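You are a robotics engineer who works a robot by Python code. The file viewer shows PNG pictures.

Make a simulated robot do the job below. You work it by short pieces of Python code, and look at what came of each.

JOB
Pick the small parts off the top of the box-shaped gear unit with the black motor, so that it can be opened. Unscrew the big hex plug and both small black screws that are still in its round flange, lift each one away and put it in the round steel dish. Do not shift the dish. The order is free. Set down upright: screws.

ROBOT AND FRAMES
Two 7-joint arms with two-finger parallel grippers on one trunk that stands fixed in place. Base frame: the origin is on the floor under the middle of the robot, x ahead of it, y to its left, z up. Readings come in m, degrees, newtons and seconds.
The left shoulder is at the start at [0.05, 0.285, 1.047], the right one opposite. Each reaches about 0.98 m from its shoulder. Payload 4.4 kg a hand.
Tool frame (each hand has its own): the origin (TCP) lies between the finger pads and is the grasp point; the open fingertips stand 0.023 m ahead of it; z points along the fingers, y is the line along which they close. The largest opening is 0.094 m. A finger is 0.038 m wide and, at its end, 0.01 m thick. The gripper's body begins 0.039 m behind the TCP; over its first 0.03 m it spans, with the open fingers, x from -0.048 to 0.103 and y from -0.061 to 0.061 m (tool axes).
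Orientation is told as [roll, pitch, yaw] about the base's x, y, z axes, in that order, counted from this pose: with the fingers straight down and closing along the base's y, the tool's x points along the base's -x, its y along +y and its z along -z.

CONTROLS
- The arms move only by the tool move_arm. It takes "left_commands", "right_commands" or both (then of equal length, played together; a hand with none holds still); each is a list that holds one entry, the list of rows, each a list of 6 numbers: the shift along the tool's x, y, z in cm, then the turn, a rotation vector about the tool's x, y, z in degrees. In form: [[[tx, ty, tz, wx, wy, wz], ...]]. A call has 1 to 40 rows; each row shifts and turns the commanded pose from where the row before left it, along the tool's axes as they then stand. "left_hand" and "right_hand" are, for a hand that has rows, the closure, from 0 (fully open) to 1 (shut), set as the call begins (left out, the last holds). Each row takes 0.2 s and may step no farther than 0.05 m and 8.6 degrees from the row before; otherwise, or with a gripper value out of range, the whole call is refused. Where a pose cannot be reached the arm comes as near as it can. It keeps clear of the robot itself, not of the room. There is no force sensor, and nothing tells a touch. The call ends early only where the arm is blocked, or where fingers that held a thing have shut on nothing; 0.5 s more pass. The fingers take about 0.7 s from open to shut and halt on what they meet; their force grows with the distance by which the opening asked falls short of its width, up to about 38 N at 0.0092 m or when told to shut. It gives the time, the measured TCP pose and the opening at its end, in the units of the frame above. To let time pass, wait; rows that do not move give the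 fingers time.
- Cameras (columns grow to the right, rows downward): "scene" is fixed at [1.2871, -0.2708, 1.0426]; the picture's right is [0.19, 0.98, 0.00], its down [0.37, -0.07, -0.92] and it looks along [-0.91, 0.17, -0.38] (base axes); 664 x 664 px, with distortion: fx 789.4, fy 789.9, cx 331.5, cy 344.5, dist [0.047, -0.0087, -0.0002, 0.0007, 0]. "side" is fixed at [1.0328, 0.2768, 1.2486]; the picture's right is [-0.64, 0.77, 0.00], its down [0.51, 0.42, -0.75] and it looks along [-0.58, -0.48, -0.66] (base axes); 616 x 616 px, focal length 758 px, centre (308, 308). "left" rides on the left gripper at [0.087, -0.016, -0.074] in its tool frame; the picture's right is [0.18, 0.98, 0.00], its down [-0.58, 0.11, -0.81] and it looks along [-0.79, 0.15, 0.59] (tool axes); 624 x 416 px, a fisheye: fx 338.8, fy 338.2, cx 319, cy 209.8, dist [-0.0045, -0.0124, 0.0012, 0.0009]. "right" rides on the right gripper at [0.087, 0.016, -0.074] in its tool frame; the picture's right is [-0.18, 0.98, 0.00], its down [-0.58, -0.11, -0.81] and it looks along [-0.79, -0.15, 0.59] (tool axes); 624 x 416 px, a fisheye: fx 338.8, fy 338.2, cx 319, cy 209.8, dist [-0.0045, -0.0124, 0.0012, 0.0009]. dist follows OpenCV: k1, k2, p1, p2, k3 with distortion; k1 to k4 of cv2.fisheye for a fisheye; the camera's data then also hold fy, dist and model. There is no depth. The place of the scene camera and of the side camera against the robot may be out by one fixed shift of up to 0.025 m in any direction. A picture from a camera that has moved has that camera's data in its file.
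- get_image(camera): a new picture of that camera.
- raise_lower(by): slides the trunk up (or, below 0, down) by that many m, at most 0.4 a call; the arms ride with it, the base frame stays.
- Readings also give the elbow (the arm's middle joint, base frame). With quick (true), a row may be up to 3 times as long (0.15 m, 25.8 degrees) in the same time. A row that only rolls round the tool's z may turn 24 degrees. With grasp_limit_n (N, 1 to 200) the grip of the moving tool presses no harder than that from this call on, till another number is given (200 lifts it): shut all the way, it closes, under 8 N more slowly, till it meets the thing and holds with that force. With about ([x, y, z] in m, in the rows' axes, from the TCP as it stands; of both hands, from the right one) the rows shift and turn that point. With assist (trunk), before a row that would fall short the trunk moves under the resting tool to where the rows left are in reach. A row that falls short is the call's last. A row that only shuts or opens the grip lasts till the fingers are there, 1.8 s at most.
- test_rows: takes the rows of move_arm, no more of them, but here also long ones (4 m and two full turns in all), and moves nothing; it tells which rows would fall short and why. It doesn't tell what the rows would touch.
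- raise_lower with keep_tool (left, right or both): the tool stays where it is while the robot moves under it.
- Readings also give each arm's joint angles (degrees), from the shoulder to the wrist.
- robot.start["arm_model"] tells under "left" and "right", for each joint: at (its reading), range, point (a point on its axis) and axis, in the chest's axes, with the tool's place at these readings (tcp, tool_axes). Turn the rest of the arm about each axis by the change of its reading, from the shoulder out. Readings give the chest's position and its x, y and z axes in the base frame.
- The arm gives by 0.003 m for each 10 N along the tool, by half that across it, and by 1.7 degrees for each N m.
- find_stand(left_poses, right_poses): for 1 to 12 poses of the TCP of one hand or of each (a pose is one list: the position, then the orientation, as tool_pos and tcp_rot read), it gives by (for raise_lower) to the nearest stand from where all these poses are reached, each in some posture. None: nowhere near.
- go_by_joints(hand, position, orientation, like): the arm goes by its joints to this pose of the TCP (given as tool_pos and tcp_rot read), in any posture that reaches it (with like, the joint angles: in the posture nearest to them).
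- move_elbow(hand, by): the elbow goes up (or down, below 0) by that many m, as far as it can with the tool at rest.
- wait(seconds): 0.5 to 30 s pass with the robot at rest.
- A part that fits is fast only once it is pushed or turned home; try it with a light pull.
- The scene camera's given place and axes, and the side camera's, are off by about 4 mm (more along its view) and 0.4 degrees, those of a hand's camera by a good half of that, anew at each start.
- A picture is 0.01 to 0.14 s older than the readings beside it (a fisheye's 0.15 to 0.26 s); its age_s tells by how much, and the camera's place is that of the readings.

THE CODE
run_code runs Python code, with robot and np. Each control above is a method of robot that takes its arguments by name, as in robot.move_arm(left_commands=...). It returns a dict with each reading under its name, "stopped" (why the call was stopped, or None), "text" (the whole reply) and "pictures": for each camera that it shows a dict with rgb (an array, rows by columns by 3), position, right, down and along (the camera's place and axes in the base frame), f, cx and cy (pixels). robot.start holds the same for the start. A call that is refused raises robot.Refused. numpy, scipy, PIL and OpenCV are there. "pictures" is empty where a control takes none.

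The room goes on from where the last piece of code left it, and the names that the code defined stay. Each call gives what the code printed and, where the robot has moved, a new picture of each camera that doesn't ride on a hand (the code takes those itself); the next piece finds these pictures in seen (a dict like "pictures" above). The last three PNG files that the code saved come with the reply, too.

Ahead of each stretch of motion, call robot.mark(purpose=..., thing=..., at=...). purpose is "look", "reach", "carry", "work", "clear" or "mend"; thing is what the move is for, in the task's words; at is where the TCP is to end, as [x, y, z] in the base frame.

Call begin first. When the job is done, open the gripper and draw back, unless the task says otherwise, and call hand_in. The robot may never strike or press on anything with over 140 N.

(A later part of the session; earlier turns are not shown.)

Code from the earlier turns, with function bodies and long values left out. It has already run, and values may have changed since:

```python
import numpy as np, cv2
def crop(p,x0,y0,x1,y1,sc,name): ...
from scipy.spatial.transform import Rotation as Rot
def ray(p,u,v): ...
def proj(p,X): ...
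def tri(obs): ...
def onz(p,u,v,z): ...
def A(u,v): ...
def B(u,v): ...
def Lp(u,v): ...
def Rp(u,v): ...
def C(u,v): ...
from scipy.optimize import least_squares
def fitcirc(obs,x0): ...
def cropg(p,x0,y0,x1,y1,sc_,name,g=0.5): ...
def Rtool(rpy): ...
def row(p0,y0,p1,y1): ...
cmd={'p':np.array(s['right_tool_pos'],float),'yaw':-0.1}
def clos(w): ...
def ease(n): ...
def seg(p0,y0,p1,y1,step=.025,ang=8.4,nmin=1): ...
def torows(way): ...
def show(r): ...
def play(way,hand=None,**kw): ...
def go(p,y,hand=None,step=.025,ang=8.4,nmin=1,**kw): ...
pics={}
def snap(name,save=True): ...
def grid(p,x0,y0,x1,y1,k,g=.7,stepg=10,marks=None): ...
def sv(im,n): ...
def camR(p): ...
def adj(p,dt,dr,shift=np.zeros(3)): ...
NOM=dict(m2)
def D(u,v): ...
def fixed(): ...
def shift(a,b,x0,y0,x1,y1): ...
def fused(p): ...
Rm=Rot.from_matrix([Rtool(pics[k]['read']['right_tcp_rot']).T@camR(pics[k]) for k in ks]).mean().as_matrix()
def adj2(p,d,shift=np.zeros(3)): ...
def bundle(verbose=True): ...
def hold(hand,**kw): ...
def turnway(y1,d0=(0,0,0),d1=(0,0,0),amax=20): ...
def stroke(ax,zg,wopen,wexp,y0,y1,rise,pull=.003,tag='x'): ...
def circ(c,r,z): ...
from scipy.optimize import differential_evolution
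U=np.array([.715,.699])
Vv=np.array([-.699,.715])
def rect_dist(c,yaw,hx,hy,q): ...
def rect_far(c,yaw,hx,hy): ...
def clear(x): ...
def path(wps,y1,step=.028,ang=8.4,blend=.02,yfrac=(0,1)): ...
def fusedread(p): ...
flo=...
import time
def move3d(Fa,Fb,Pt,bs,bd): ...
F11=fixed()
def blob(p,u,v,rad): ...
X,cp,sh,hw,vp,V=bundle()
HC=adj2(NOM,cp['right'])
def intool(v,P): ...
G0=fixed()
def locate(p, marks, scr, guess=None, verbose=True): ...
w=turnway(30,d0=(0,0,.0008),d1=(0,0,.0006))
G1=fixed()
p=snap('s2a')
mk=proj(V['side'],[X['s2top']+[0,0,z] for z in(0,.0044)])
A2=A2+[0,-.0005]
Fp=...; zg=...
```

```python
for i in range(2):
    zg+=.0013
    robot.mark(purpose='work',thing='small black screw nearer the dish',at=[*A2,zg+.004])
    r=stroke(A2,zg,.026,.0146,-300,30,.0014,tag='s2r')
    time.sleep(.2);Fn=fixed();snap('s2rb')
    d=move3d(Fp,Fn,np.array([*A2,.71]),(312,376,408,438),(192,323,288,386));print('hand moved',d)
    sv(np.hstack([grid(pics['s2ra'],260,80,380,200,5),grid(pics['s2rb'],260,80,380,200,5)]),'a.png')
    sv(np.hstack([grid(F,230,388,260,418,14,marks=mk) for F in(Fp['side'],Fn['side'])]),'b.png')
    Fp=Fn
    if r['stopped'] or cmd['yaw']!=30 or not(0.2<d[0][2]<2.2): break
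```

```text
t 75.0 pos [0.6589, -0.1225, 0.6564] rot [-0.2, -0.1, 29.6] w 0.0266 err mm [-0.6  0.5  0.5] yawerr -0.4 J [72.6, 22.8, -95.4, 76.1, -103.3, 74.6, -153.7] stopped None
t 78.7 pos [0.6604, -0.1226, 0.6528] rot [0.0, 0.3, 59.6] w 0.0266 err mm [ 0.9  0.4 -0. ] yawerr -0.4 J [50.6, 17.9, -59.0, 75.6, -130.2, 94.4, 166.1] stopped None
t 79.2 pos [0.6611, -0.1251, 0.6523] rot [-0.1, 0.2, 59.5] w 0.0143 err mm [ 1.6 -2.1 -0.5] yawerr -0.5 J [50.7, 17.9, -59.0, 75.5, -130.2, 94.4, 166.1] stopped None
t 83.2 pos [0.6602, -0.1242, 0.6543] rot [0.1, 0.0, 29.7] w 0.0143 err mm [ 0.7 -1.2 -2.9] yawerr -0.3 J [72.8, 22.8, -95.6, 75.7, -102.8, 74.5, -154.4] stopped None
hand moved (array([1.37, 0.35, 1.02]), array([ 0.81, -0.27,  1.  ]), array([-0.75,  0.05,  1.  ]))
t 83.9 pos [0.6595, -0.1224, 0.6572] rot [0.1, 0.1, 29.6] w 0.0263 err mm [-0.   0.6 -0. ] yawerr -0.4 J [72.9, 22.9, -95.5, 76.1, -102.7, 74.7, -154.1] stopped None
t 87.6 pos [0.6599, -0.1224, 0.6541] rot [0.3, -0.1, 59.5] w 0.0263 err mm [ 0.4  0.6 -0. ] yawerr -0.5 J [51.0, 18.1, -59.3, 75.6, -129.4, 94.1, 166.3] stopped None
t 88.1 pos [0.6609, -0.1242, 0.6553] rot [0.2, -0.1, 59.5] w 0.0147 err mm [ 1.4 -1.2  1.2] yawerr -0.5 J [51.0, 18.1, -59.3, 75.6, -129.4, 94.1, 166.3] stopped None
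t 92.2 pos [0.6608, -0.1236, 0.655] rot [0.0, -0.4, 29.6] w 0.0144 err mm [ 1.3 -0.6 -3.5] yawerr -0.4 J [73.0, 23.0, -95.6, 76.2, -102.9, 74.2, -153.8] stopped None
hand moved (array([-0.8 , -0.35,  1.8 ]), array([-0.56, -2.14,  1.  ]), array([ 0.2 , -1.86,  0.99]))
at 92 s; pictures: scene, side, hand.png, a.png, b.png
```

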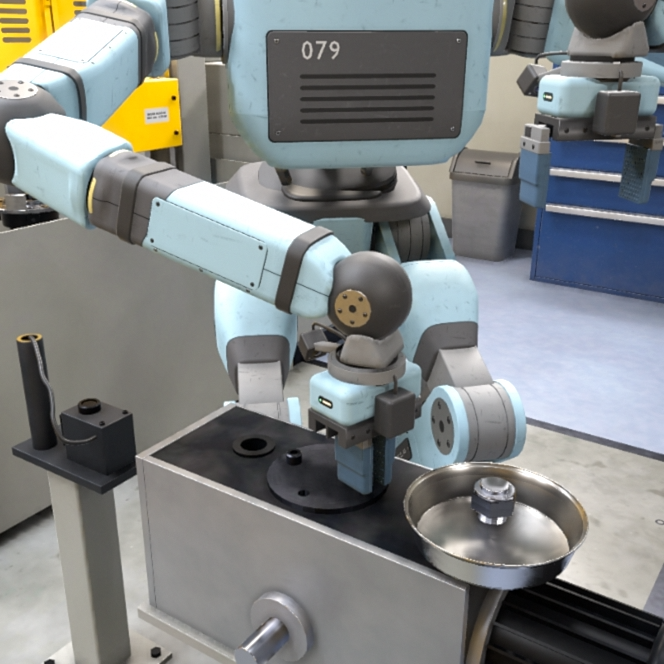

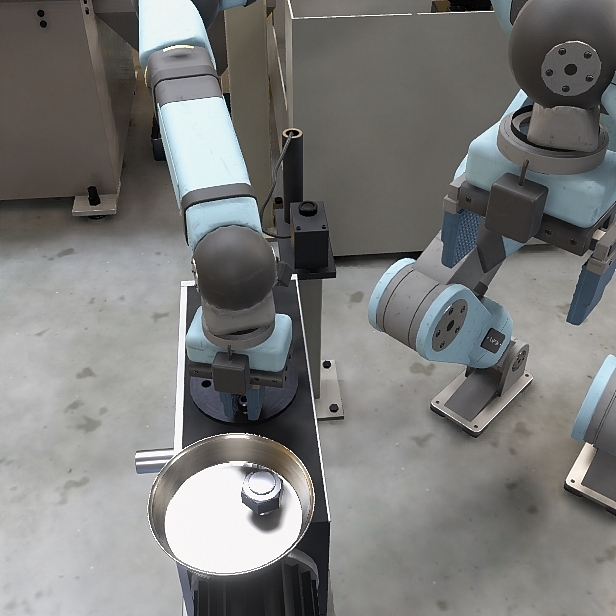

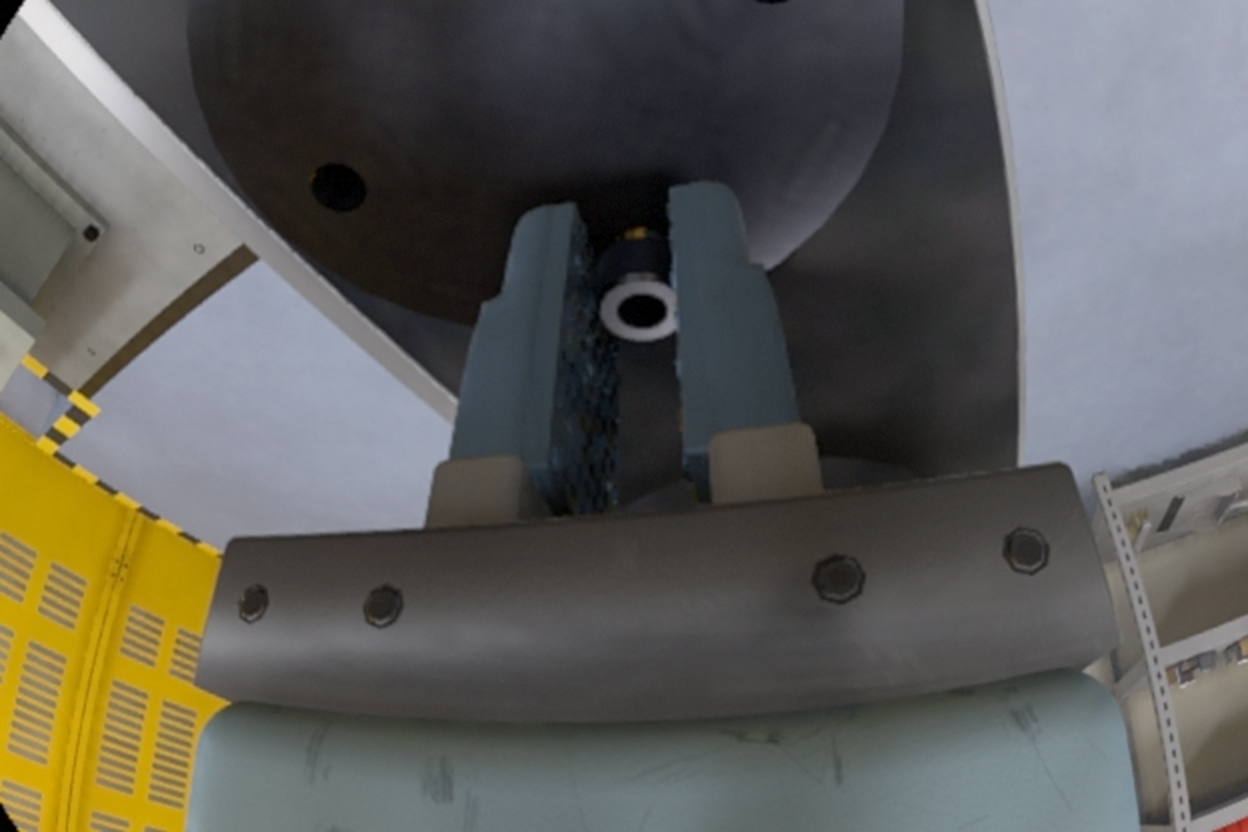

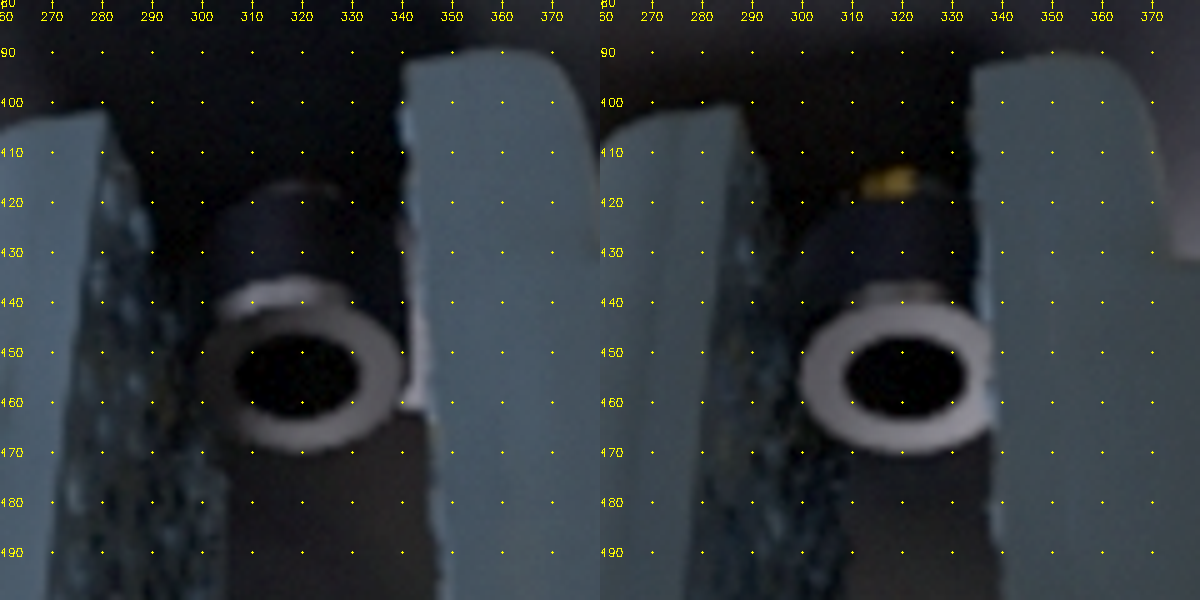

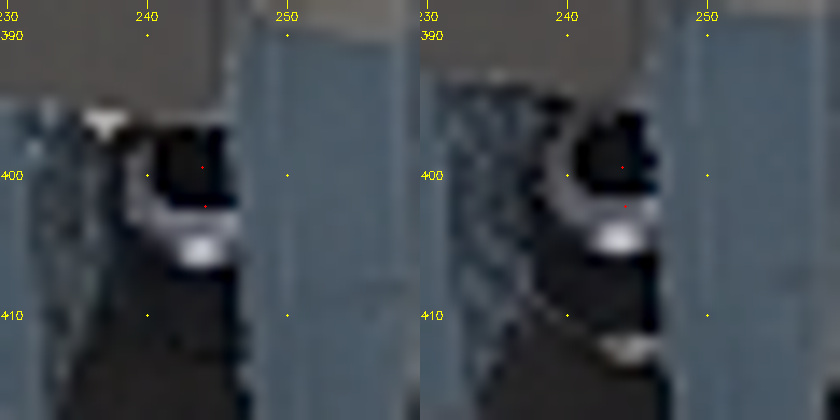

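```python
A2=A2+[.0005,-.0003]
for i in range(2):
    zg+=.00135
    robot.mark(purpose='work',thing='small black screw nearer the dish',at=[*A2,zg+.004])
    r=stroke(A2,zg,.026,.0146,-300,30,.0014,tag='s2r')
    time.sleep(.2);Fn=fixed();snap('s2rb')
    d=move3d(Fp,Fn,np.array([*A2,.71]),(312,374,408,436),(192,321,288,384));print('hand moved',d)
    sv(np.hstack([grid(pics['s2ra'],260,80,380,200,5),grid(pics['s2rb'],260,80,380,200,5)]),'a.png')
    sv(np.hstack([grid(F,230,388,260,418,14,marks=mk) for F in(Fp['side'],Fn['side'])]),'b.png')
    Fp=Fn
    if r['stopped'] or cmd['yaw']!=30 or not(0.2<d[0][2]<2.2) or r['right_tool_pos'][2]-cmd['p'][2]>-.0015: break
```

```text
t 93.1 pos [0.6585, -0.1242, 0.6588] rot [0.4, 0.0, 29.8] w 0.0264 err mm [-1.  -1.2  0.3] yawerr -0.2 J [73.0, 23.1, -95.4, 76.2, -102.4, 74.6, -154.2] stopped None
t 96.9 pos [0.6599, -0.1242, 0.655] rot [0.1, -0.1, 59.6] w 0.0264 err mm [-0.1 -0.9 -0.5] yawerr -0.4 J [51.2, 18.4, -59.7, 75.9, -129.2, 94.1, 166.5] stopped None
t 97.4 pos [0.66, -0.1244, 0.655] rot [0.2, -0.1, 59.3] w 0.0145 err mm [-0.  -1.1 -0.5] yawerr -0.7 J [51.2, 18.4, -59.7, 75.9, -129.2, 94.1, 166.6] stopped None
t 101.5 pos [0.6605, -0.1237, 0.6573] rot [0.2, 0.1, 29.5] w 0.0144 err mm [ 0.5 -0.4 -2.6] yawerr -0.5 J [73.0, 22.9, -95.6, 76.0, -102.5, 74.6, -154.0] stopped None
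hand moved (array([ 0.38, -0.1 ,  0.97]), array([-0.03, -0.81,  1.  ]), array([-0.38, -0.45,  1.  ]))
t 102.2 pos [0.6612, -0.123, 0.6589] rot [0.2, 0.1, 29.5] w 0.0263 err mm [ 1.2  0.3 -1. ] yawerr -0.5 J [73.2, 22.9, -95.5, 75.9, -102.3, 74.8, -154.1] stopped None
t 105.7 pos [0.6606, -0.1233, 0.6549] rot [-0.1, -0.4, 59.2] w 0.0263 err mm [ 0.6  0.  -1.9] yawerr -0.8 J [51.7, 18.7, -60.6, 76.0, -128.5, 93.4, 167.3] stopped None
t 106.3 pos [0.6609, -0.1236, 0.6549] rot [-0.1, -0.4, 59.2] w 0.0147 err mm [ 0.9 -0.3 -1.9] yawerr -0.8 J [51.7, 18.7, -60.6, 76.0, -128.5, 93.3, 167.2] stopped None
t 110.5 pos [0.6598, -0.1246, 0.6585] rot [0.2, 0.0, 29.6] w 0.0141 err mm [-0.2 -1.3 -2.7] yawerr -0.4 J [73.2, 22.9, -95.9, 76.1, -102.4, 74.4, -153.9] stopped None
hand moved (array([-0.08,  0.01,  0.98]), array([-0.  , -1.01,  1.  ]), array([ 0.01, -0.73,  1.  ]))
at 111 s; pictures: scene, side, hand.png, a.png, b.png
```

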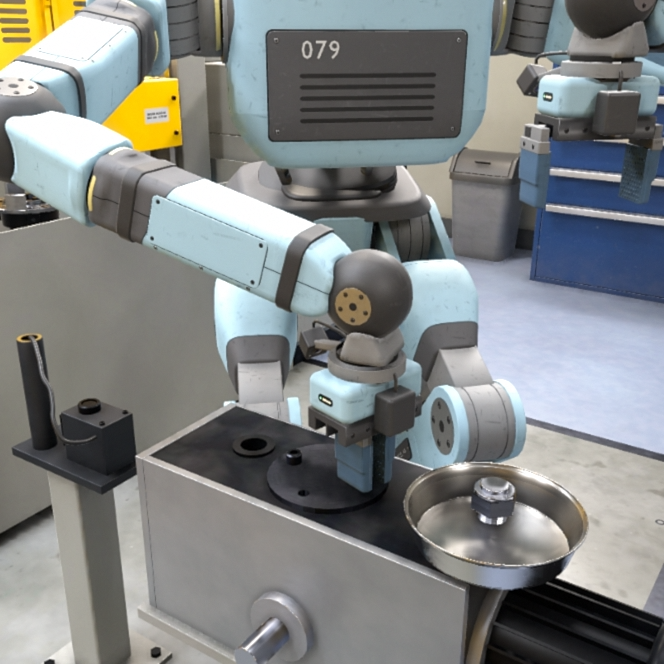

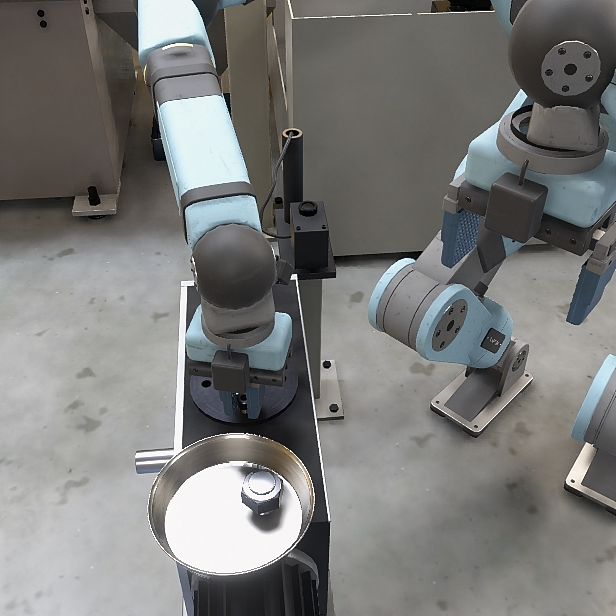

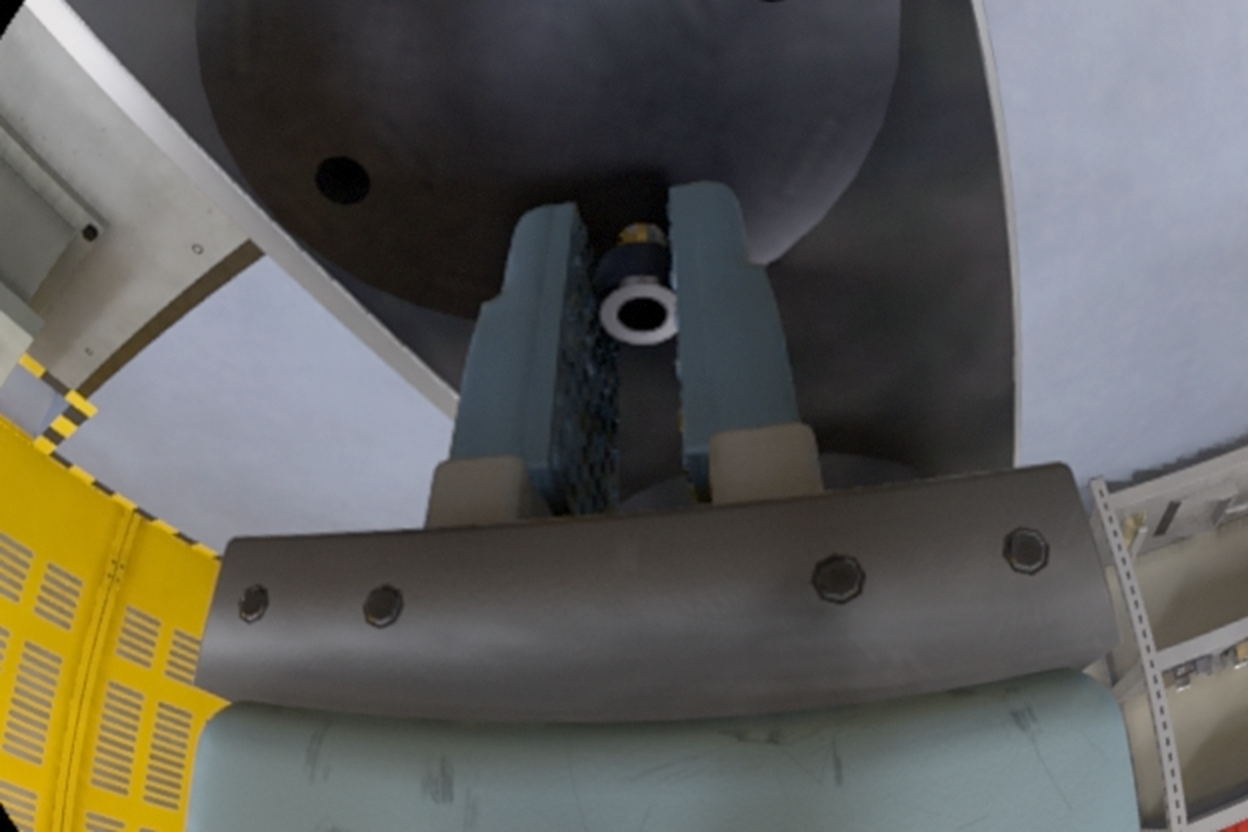

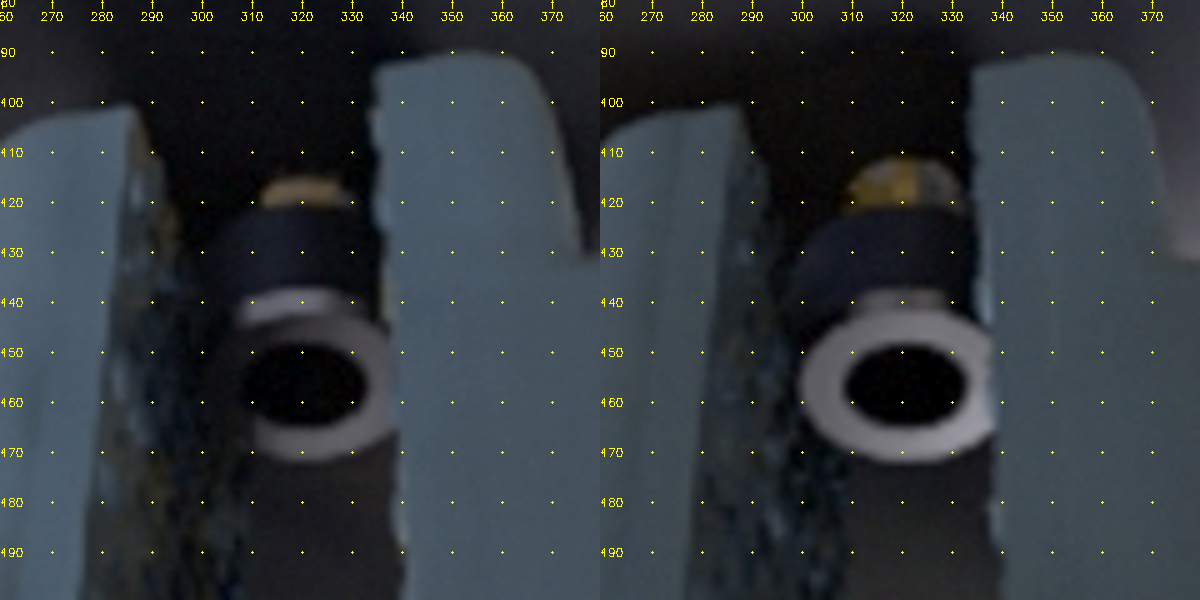

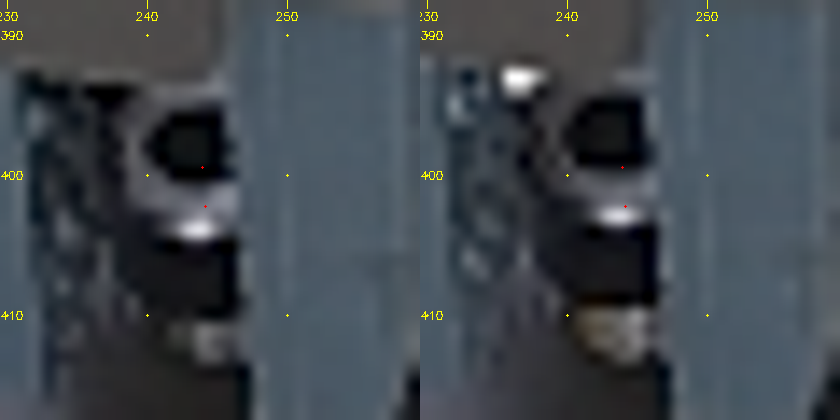

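```python
for i in range(2):
    zg+=.00135
    robot.mark(purpose='work',thing='small black screw nearer the dish',at=[*A2,zg+.004])
    r=stroke(A2,zg,.026,.0146,-300,30,.0014,tag='s2r')
    time.sleep(.2);Fn=fixed();snap('s2rb')
    d=move3d(Fp,Fn,np.array([*A2,.71]),(312,372,408,434),(192,319,288,382));print('hand moved',d)
    sv(np.hstack([grid(pics['s2ra'],260,80,380,200,5),grid(pics['s2rb'],260,80,380,200,5)]),'a.png')
    sv(np.hstack([grid(F,230,388,260,418,14,marks=mk) for F in(Fp['side'],Fn['side'])]),'b.png')
    Fp=Fn
    if r['stopped'] or cmd['yaw']!=30 or not(0.2<d[0][2]<2.2) or r['right_tool_pos'][2]-cmd['p'][2]>-.0015: break
```

```text
t 111.4 pos [0.659, -0.1242, 0.661] rot [0.1, -0.1, 29.2] w 0.0265 err mm [-1.  -0.9 -0.2] yawerr -0.8 J [73.4, 23.1, -95.8, 76.5, -102.3, 74.6, -153.3] stopped None
t 115.0 pos [0.6603, -0.1243, 0.6588] rot [0.1, -0.2, 59.2] w 0.0265 err mm [ 0.3 -1.   0.6] yawerr -0.8 J [52.4, 19.0, -61.5, 76.0, -127.4, 93.2, 167.5] stopped None
t 115.8 pos [0.66, -0.1241, 0.6587] rot [0.1, -0.2, 59.3] w 0.0147 err mm [-0.  -0.8  0.5] yawerr -0.7 J [52.4, 19.0, -61.6, 76.0, -127.4, 93.2, 167.5] stopped None
t 120.1 pos [0.6616, -0.1238, 0.6633] rot [-0.1, 0.0, 29.2] w 0.0145 err mm [ 1.6 -0.5  0.7] yawerr -0.8 J [73.7, 23.0, -96.1, 76.5, -102.3, 74.6, -153.3] stopped None
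hand moved (array([-0.69, -0.07,  4.55]), array([-0.2 , -4.84,  0.99]), array([ 0.18, -3.59,  0.99]))
at 120 s; pictures: scene, side, hand.png, a.png, b.png
```

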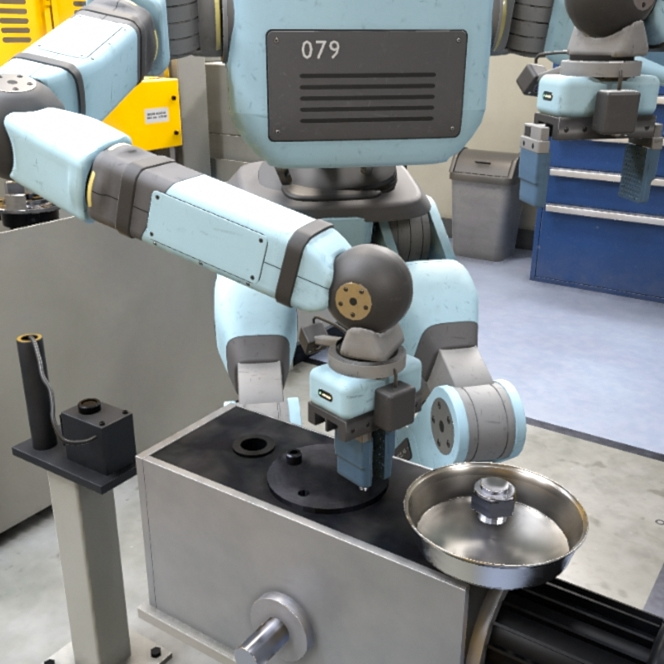

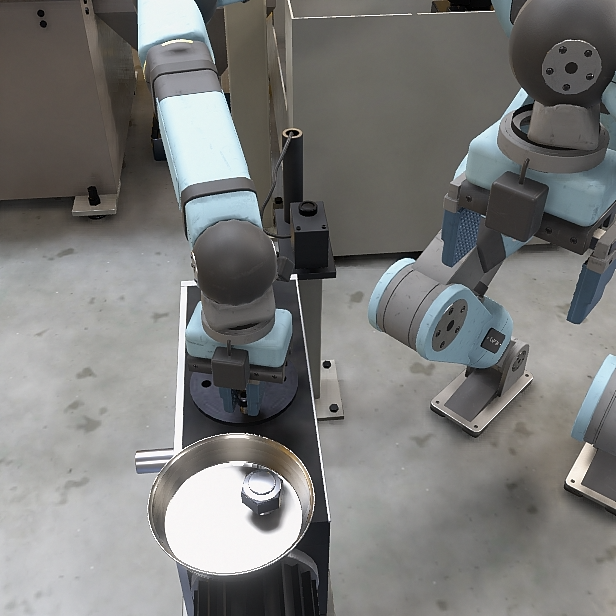

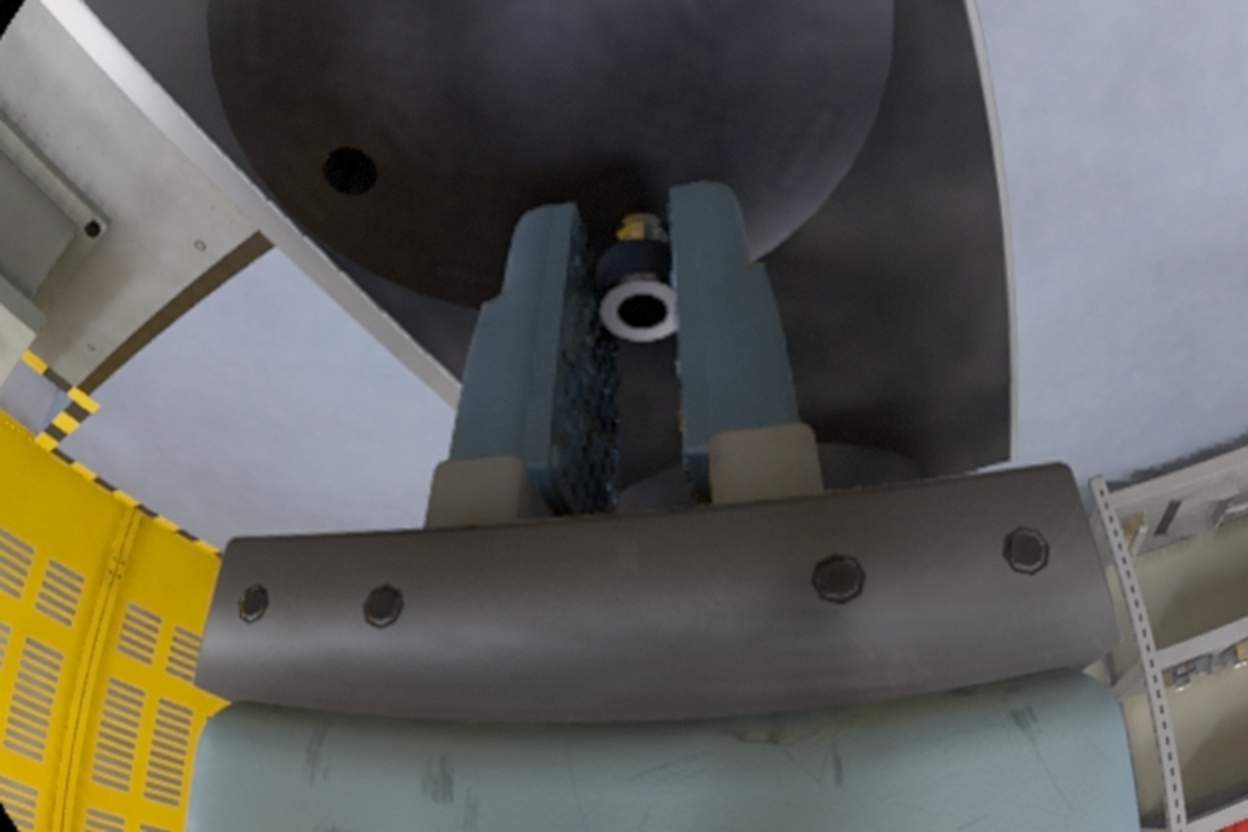

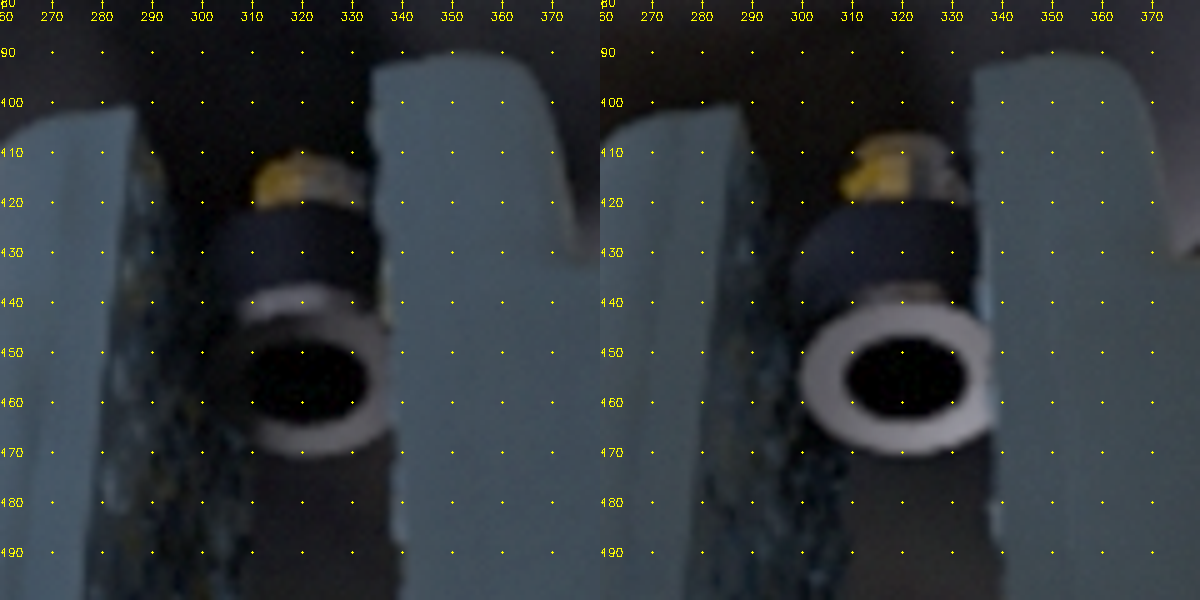

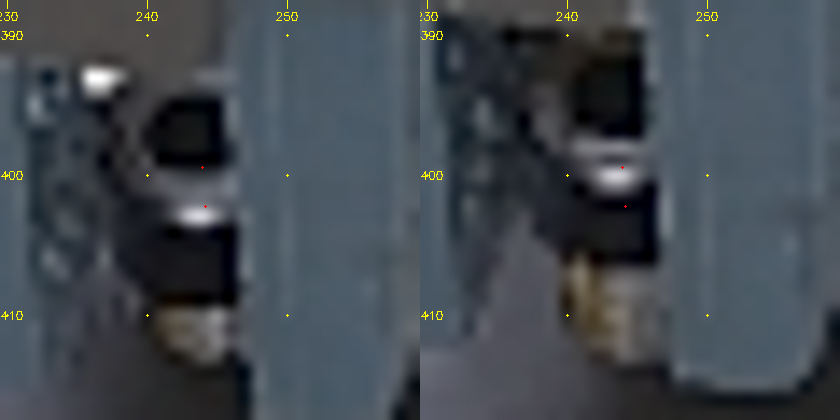

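```python
robot.mark(purpose='carry',thing='small black screw nearer the dish',at=[.79,-.055,.67])
r=go([*A2,.714],30,step=.013)
time.sleep(.3);H0=fixed();p=snap('s2c')
T=fusedread(p)['right_tool_pos'];print(T)
mk3=[T+[0,0,-z] for z in(.015,.025,.035,.045)]
sv(np.hstack([grid(H0['scene'],335,400,400,470,10,marks=proj(V['scene'],mk3)),grid(H0['side'],210,325,275,395,10,marks=proj(V['side'],mk3))]),'a.png')
sv(grid(p,260,60,380,200,7),'b.png')
print('plug in dish',tri([(V['scene'],494.5,484),(V['side'],262,482)]))
sv(np.hstack([grid(H0['scene'],460,465,530,535,9),grid(H0['side'],228,455,298,525,9,g=1.3)]),'c.png')
```

```text
t 121.5 pos [0.6602, -0.1252, 0.7157] rot [-0.1, 0.0, 29.1] w 0.0145 err mm [ 0.2 -1.9  1.7] yawerr -0.9 J [77.3, 24.6, -94.5, 80.2, -100.0, 78.5, -152.1] stopped None
[ 0.66   -0.1244  0.7151]
plug in dish (array([ 0.7384, -0.0268,  0.6651]), [np.float64(0.1), np.float64(0.1)])
at 122 s; pictures: scene, side, a.png, b.png, c.png
```

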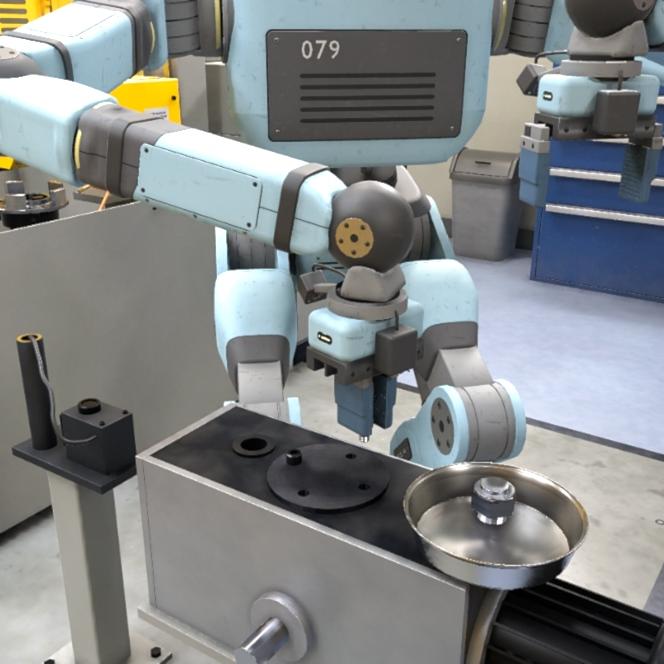

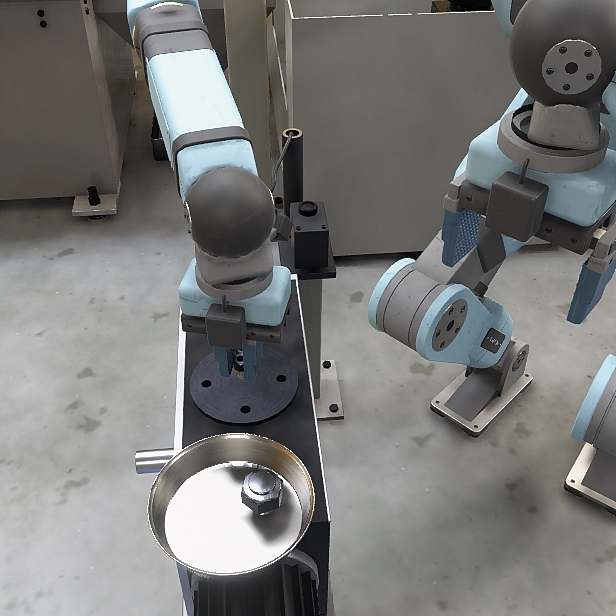

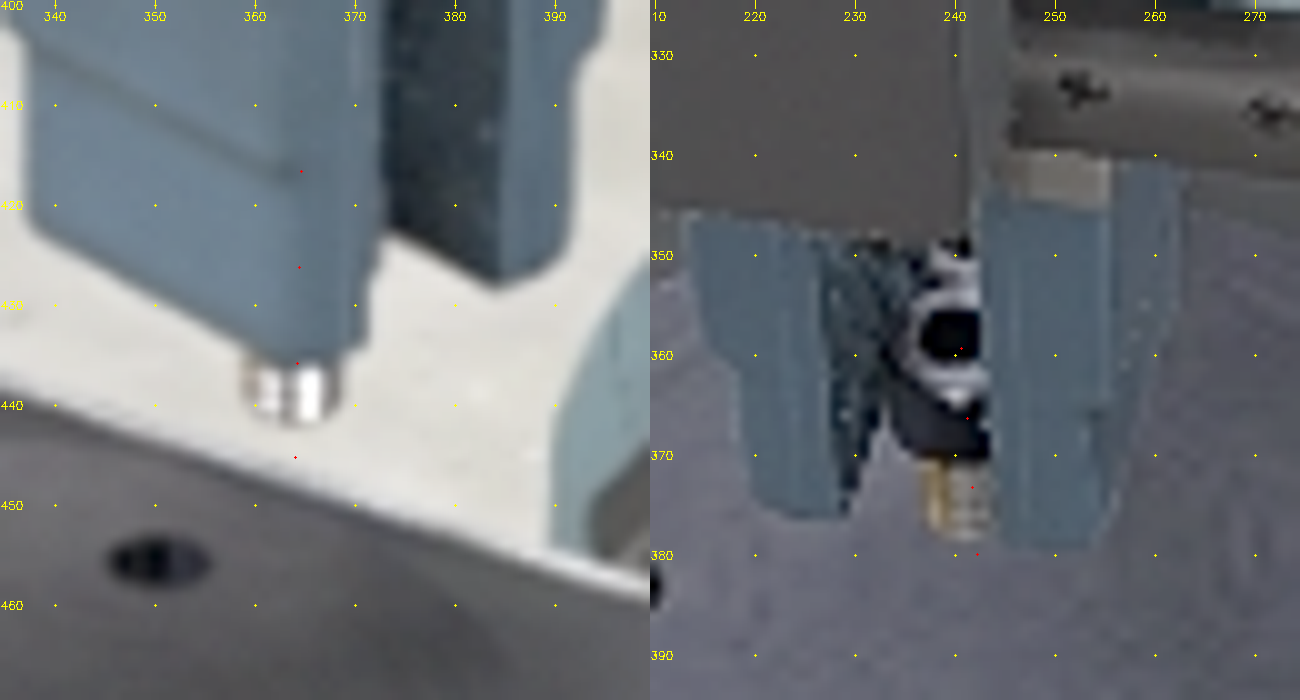

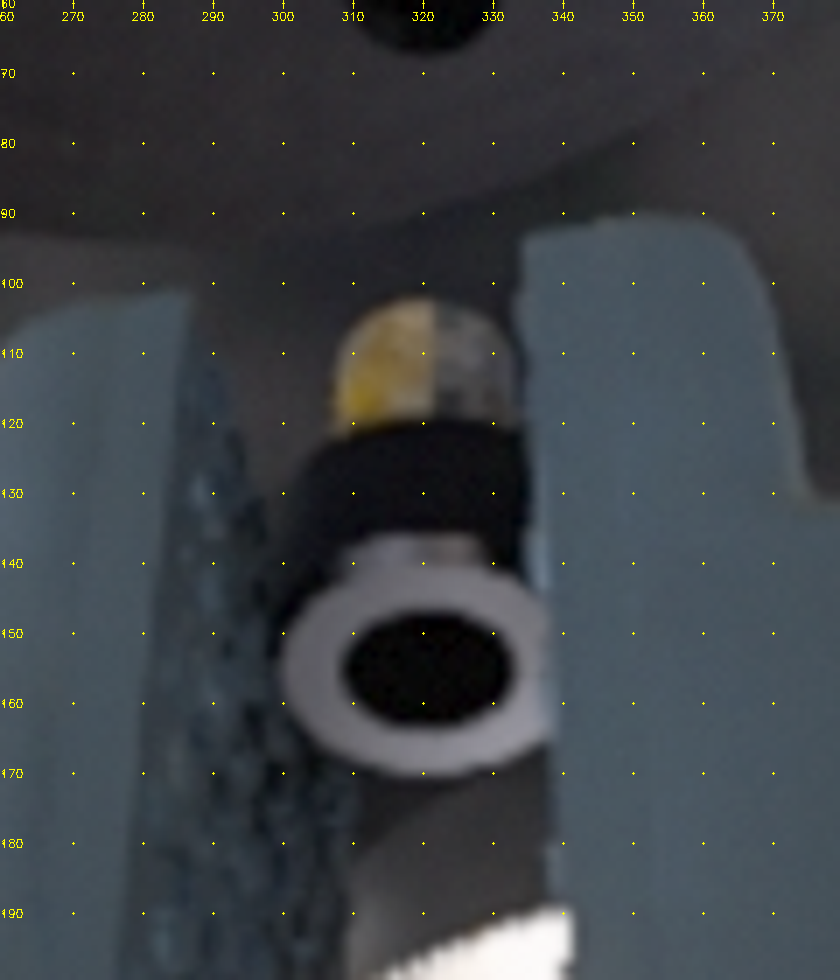

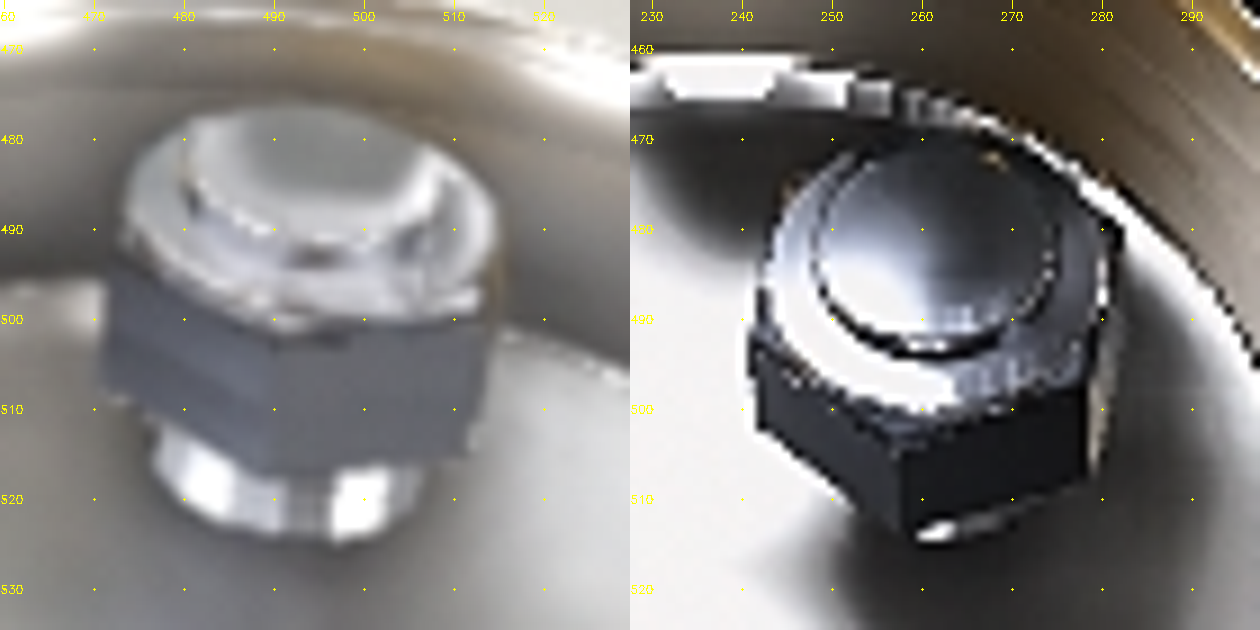

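```python
DC=np.array([.7665,-.0394]);PG=np.array([.7384,-.0268])
def bottom_z(cam,xy,rad,vfront):
    from scipy.optimize import brentq
    return brentq(lambda z:proj(cam,circ(xy,rad,z))[:,1].max()-vfront,.55,.8)
print('floor under plug',bottom_z(V['scene'],PG,.0128,524.6),np.ptp(proj(V['scene'],circ(PG,.0128,.634))[:,0]))
print('screw end below tcp',T[2]-bottom_z(V['scene'],T[:2],.0047,442.3),np.ptp(proj(V['scene'],circ(T,.0047,.676))[:,0]))
def clear2(x):
    P=PG-DC;Aa,Bb=[x[i]*U+x[i+1]*Vv for i in(0,3)];ya,yb=x[2],x[5]
    return np.array([.068-rect_far(Aa,ya,.0185,.022),.068-rect_far(Bb,yb,.0185,.022),
      rect_dist(Aa,ya,.019,.024,P)-.02,rect_dist(Bb,yb,.019,.024,P)-.02,rect_dist(Bb,yb,.019,.023,Aa)-.008])
for um in(.004,.010,.016):
  for yr in((-60,0),(-60,30)):
    res=differential_evolution(lambda x:-clear2(x).min(),[(-.035,um),(-.04,.035),yr,(-.035,um),(-.04,.035),yr],seed=2,maxiter=200,tol=1e-3,popsize=25)
    print(um,res.x,clear2(res.x))
```

```text
floor under plug 0.6325081201126438 29.71472502051705
screw end below tcp 0.03920375717917257 10.091927177794673
0.004 [  0.004   -0.0382 -39.7629  -0.029   -0.0142 -59.9938] [0.0069 0.0069 0.0291 0.0069 0.0069]
0.004 [  0.004   -0.0383 -39.6835  -0.0253  -0.0207  21.1588] [0.0069 0.0069 0.0292 0.0069 0.0069]
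0.01 [ -0.0261  -0.0165 -59.9874   0.01    -0.0304  -0.003 ] [0.0085 0.0085 0.0085 0.0176 0.0085]
0.01 [  0.01    -0.036  -30.168   -0.0224  -0.0225  25.4452] [0.008  0.008  0.0289 0.008  0.008 ]
0.016 [  0.016   -0.0314 -18.6492  -0.023   -0.0188 -59.9159] [0.0099 0.0099 0.0269 0.0099 0.0099]
0.016 [ -0.0221  -0.0195 -59.9709   0.016   -0.0247  22.5511] [0.0103 0.0103 0.0103 0.0103 0.0103]
at 122 s; pictures: none, as the robot has not moved
```

```python
xx=np.array([.012,-.033,-28,-.025,-.0175,-60]);print(clear2(xx))
QA=DC+xx[0]*U+xx[1]*Vv;QB=DC+xx[3]*U+xx[4]*Vv;print(QA,QB)
bias=np.array([.0005,-.001])
qa=QA-bias
w=path([[*qa,.716],[*qa,.677]],-27,yfrac=(0,.7),step=.024,blend=.016);print(len(w))
t=robot.test_rows(right_commands=[torows(w+[(np.array([*qa,.669]),-27)])])['text'];print(t)
if 'every row' in t:
    robot.mark(purpose='carry',thing='small black screw nearer the dish',at=[*qa,.6715])
    r=play(w)
    time.sleep(.4);H1=fixed();p=snap('s2d')
    T=fusedread(p)['right_tool_pos'];print(T)
    mk3=[T+[0,0,-z] for z in(.014,.0392)]+[[*T[:2],.6325]]
    sv(grid(H1['scene'],440,490,540,580,10,marks=proj(V['scene'],mk3)),'a.png')
```

```text
[0.0095 0.0089 0.0268 0.0091 0.0087]
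[ 0.7981 -0.0546] [ 0.7609 -0.0694]
12
every row is in reach
t 124.4 pos [0.7998, -0.0546, 0.6768] rot [0.0, -0.1, -27.7] w 0.0145 err mm [ 2.2 -1.  -0.2] yawerr -0.7 J [74.4, -5.2, -90.2, 23.1, -97.5, 76.3, -123.0] stopped None
[ 0.799  -0.0542  0.6757]
at 124 s; pictures: scene, side, hand.png, a.png
```

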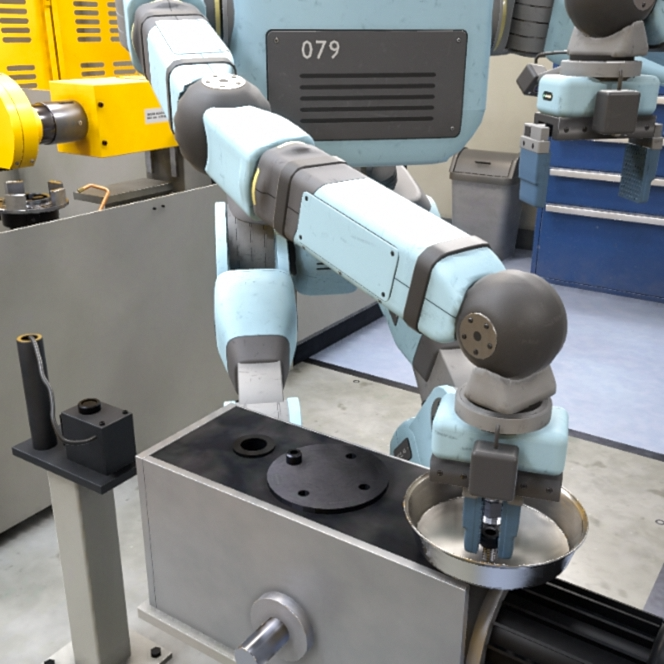

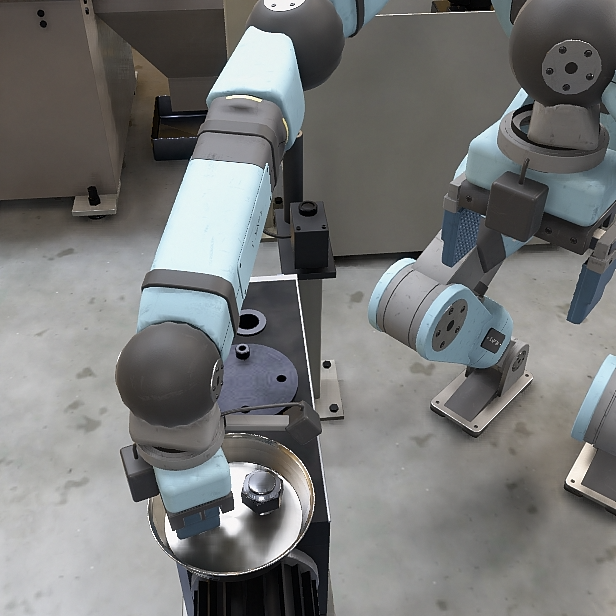

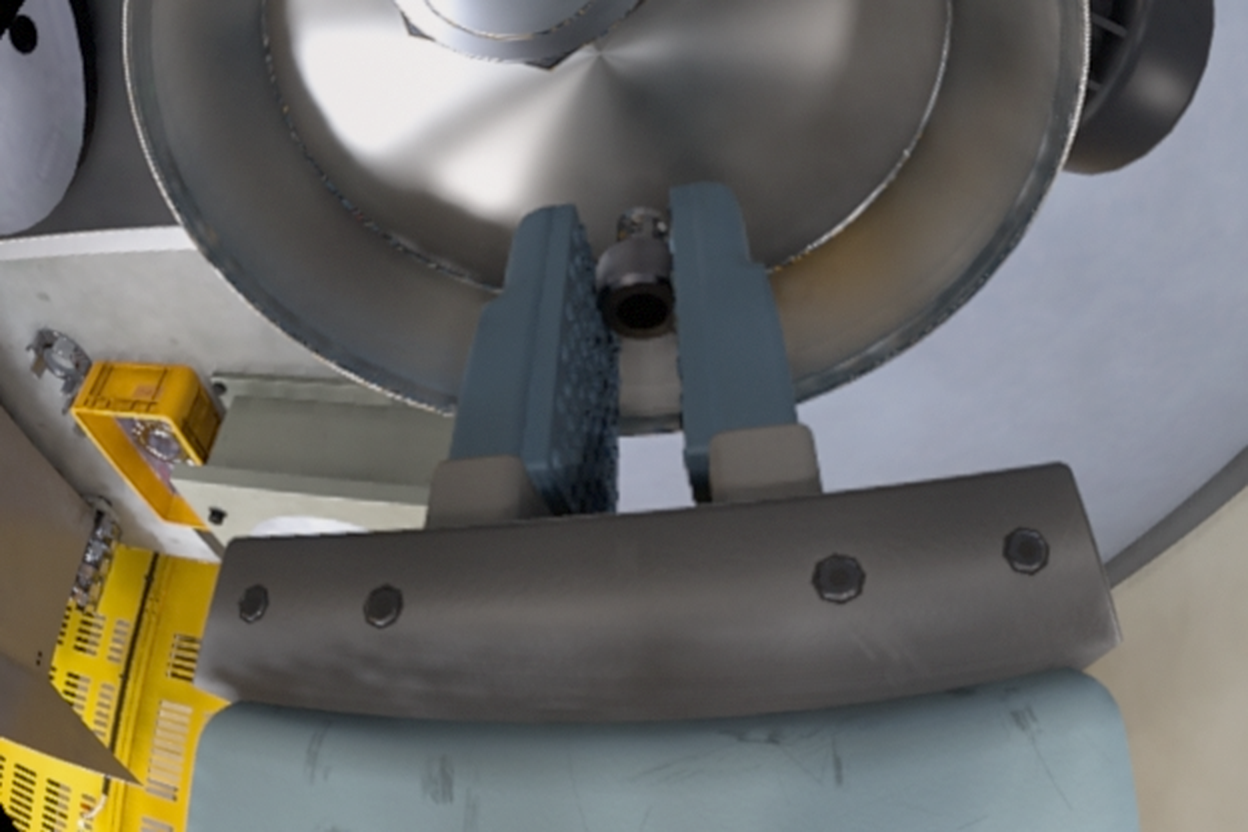

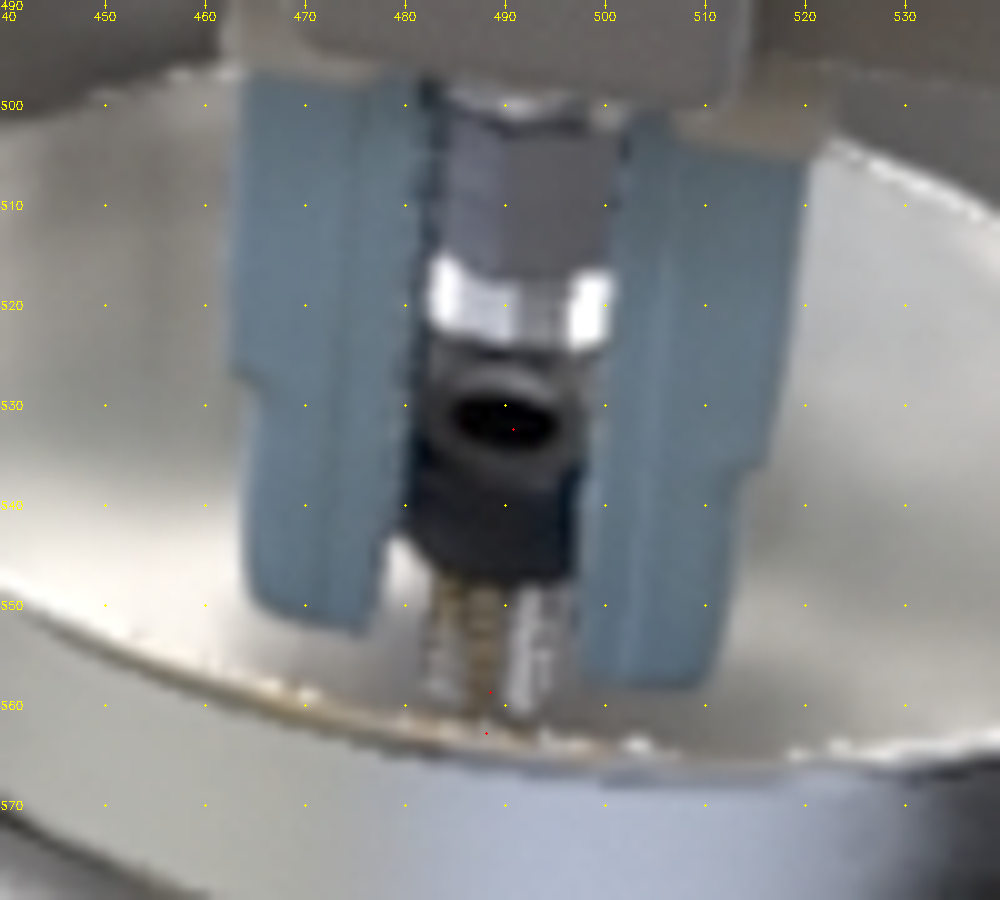

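```python
p=pics['s2d'];q=adj2(fused(p),cp['right'])
top,e=tri([(q,320.8,155.2),(V['scene'],490,531.7)]);print('screw top',top,e)
print('dish centre',tri([(q,300,27.3),(V['scene'],*C(402,395)[1:])]))
fl2=[(q,u/2-.5,v/2-.5) for u,v in((263,20),(287,120),(345,203),(430,264),(495,290),(775,270),(850,220),(910,150),(948,30))]
print(fitcirc(fl2+[(V[k],u,v) for k,u,v in flo if k in('scene','side')],[.76,-.03,.63,.06]))
# screw length from the hand picture
Rt=camR(q)@camR(HC).T;Tq=q['position']-Rt@HC['position'];loc=Rt.T@(top-Tq);print(Tq,loc)
for Ls in(.024,.025,.026):
    c=circ(loc,.0047,loc[2]+Ls);uv=proj(HC,c);print(Ls,uv[:,1].min(),uv[:,0].min(),uv[:,0].max())
```

```text
screw top [ 0.7988 -0.0543  0.6621] [np.float64(0.5), np.float64(0.5)]
dish centre (array([ 0.7676, -0.0393,  0.6314]), [np.float64(0.7), np.float64(0.7)])
(array([ 0.767 , -0.0387,  0.6315,  0.0633]), array([-0.9, -0.8, -0.6, -0.6, -0.4,  0.1, -0.2, -0.2, -0.5,  0. ,  0.6,
        0.6,  2.5, -0.8,  0.2,  0.3, -0.1, -0.4,  1.2]))
[ 0.799  -0.0542  0.6757] [ 0.0002 -0.0002  0.0136]
0.024 103.35418310207336 307.4574182958795 331.4559474395643
0.025 101.86217937169444 307.5263668945574 331.393079117976
0.026 100.38858451848608 307.59472495968146 331.33073121466896
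at 124 s; pictures: none, as the robot has not moved
```

```python
H1=fixed()
r=go(cmd['p']+[0,0,-.0058],cmd['yaw'],step=.002)
time.sleep(.4);H2=fixed();p=snap('s2e')
print('hand moved mm',move3d(H1,H2,np.array([.81,-.055,.73]),(440,420,560,492),(160,455,228,525)))
print('screw px',shift(H1['scene'],H2['scene'],465,527,510,549),'per mm',proj(V['scene'],top+[0,0,-.001])-proj(V['scene'],top))
print('dish px',shift(H1['scene'],H2['scene'],520,545,590,592),'in hand',shift(pics['s2d'],p,303,120,335,168))
print(fusedread(p)['right_tool_pos'])
sv(np.hstack([grid(H1['scene'],455,500,525,575,9),grid(H2['scene'],455,500,525,575,9)]),'a.png')
```

```text
t 125.3 pos [0.7987, -0.0562, 0.6721] rot [0.1, -0.1, -27.7] w 0.0145 err mm [ 1.1 -2.6  0.9] yawerr -0.7 J [74.2, -5.1, -90.2, 23.1, -97.5, 76.0, -123.2] stopped None
hand moved mm (array([-0.56, -2.05, -3.79]), array([-3.3,  4.3,  1. ]), array([-0.71,  1.05,  0.99]))
screw px [-2.72  4.24  0.92] per mm [[-0.0934  1.0594]]
dish px [0.05 0.02 1.  ] in hand [-0.07 -0.03  1.  ]
[ 0.7984 -0.0562  0.6721]
at 125 s; pictures: scene, side, hand.png, a.png
```

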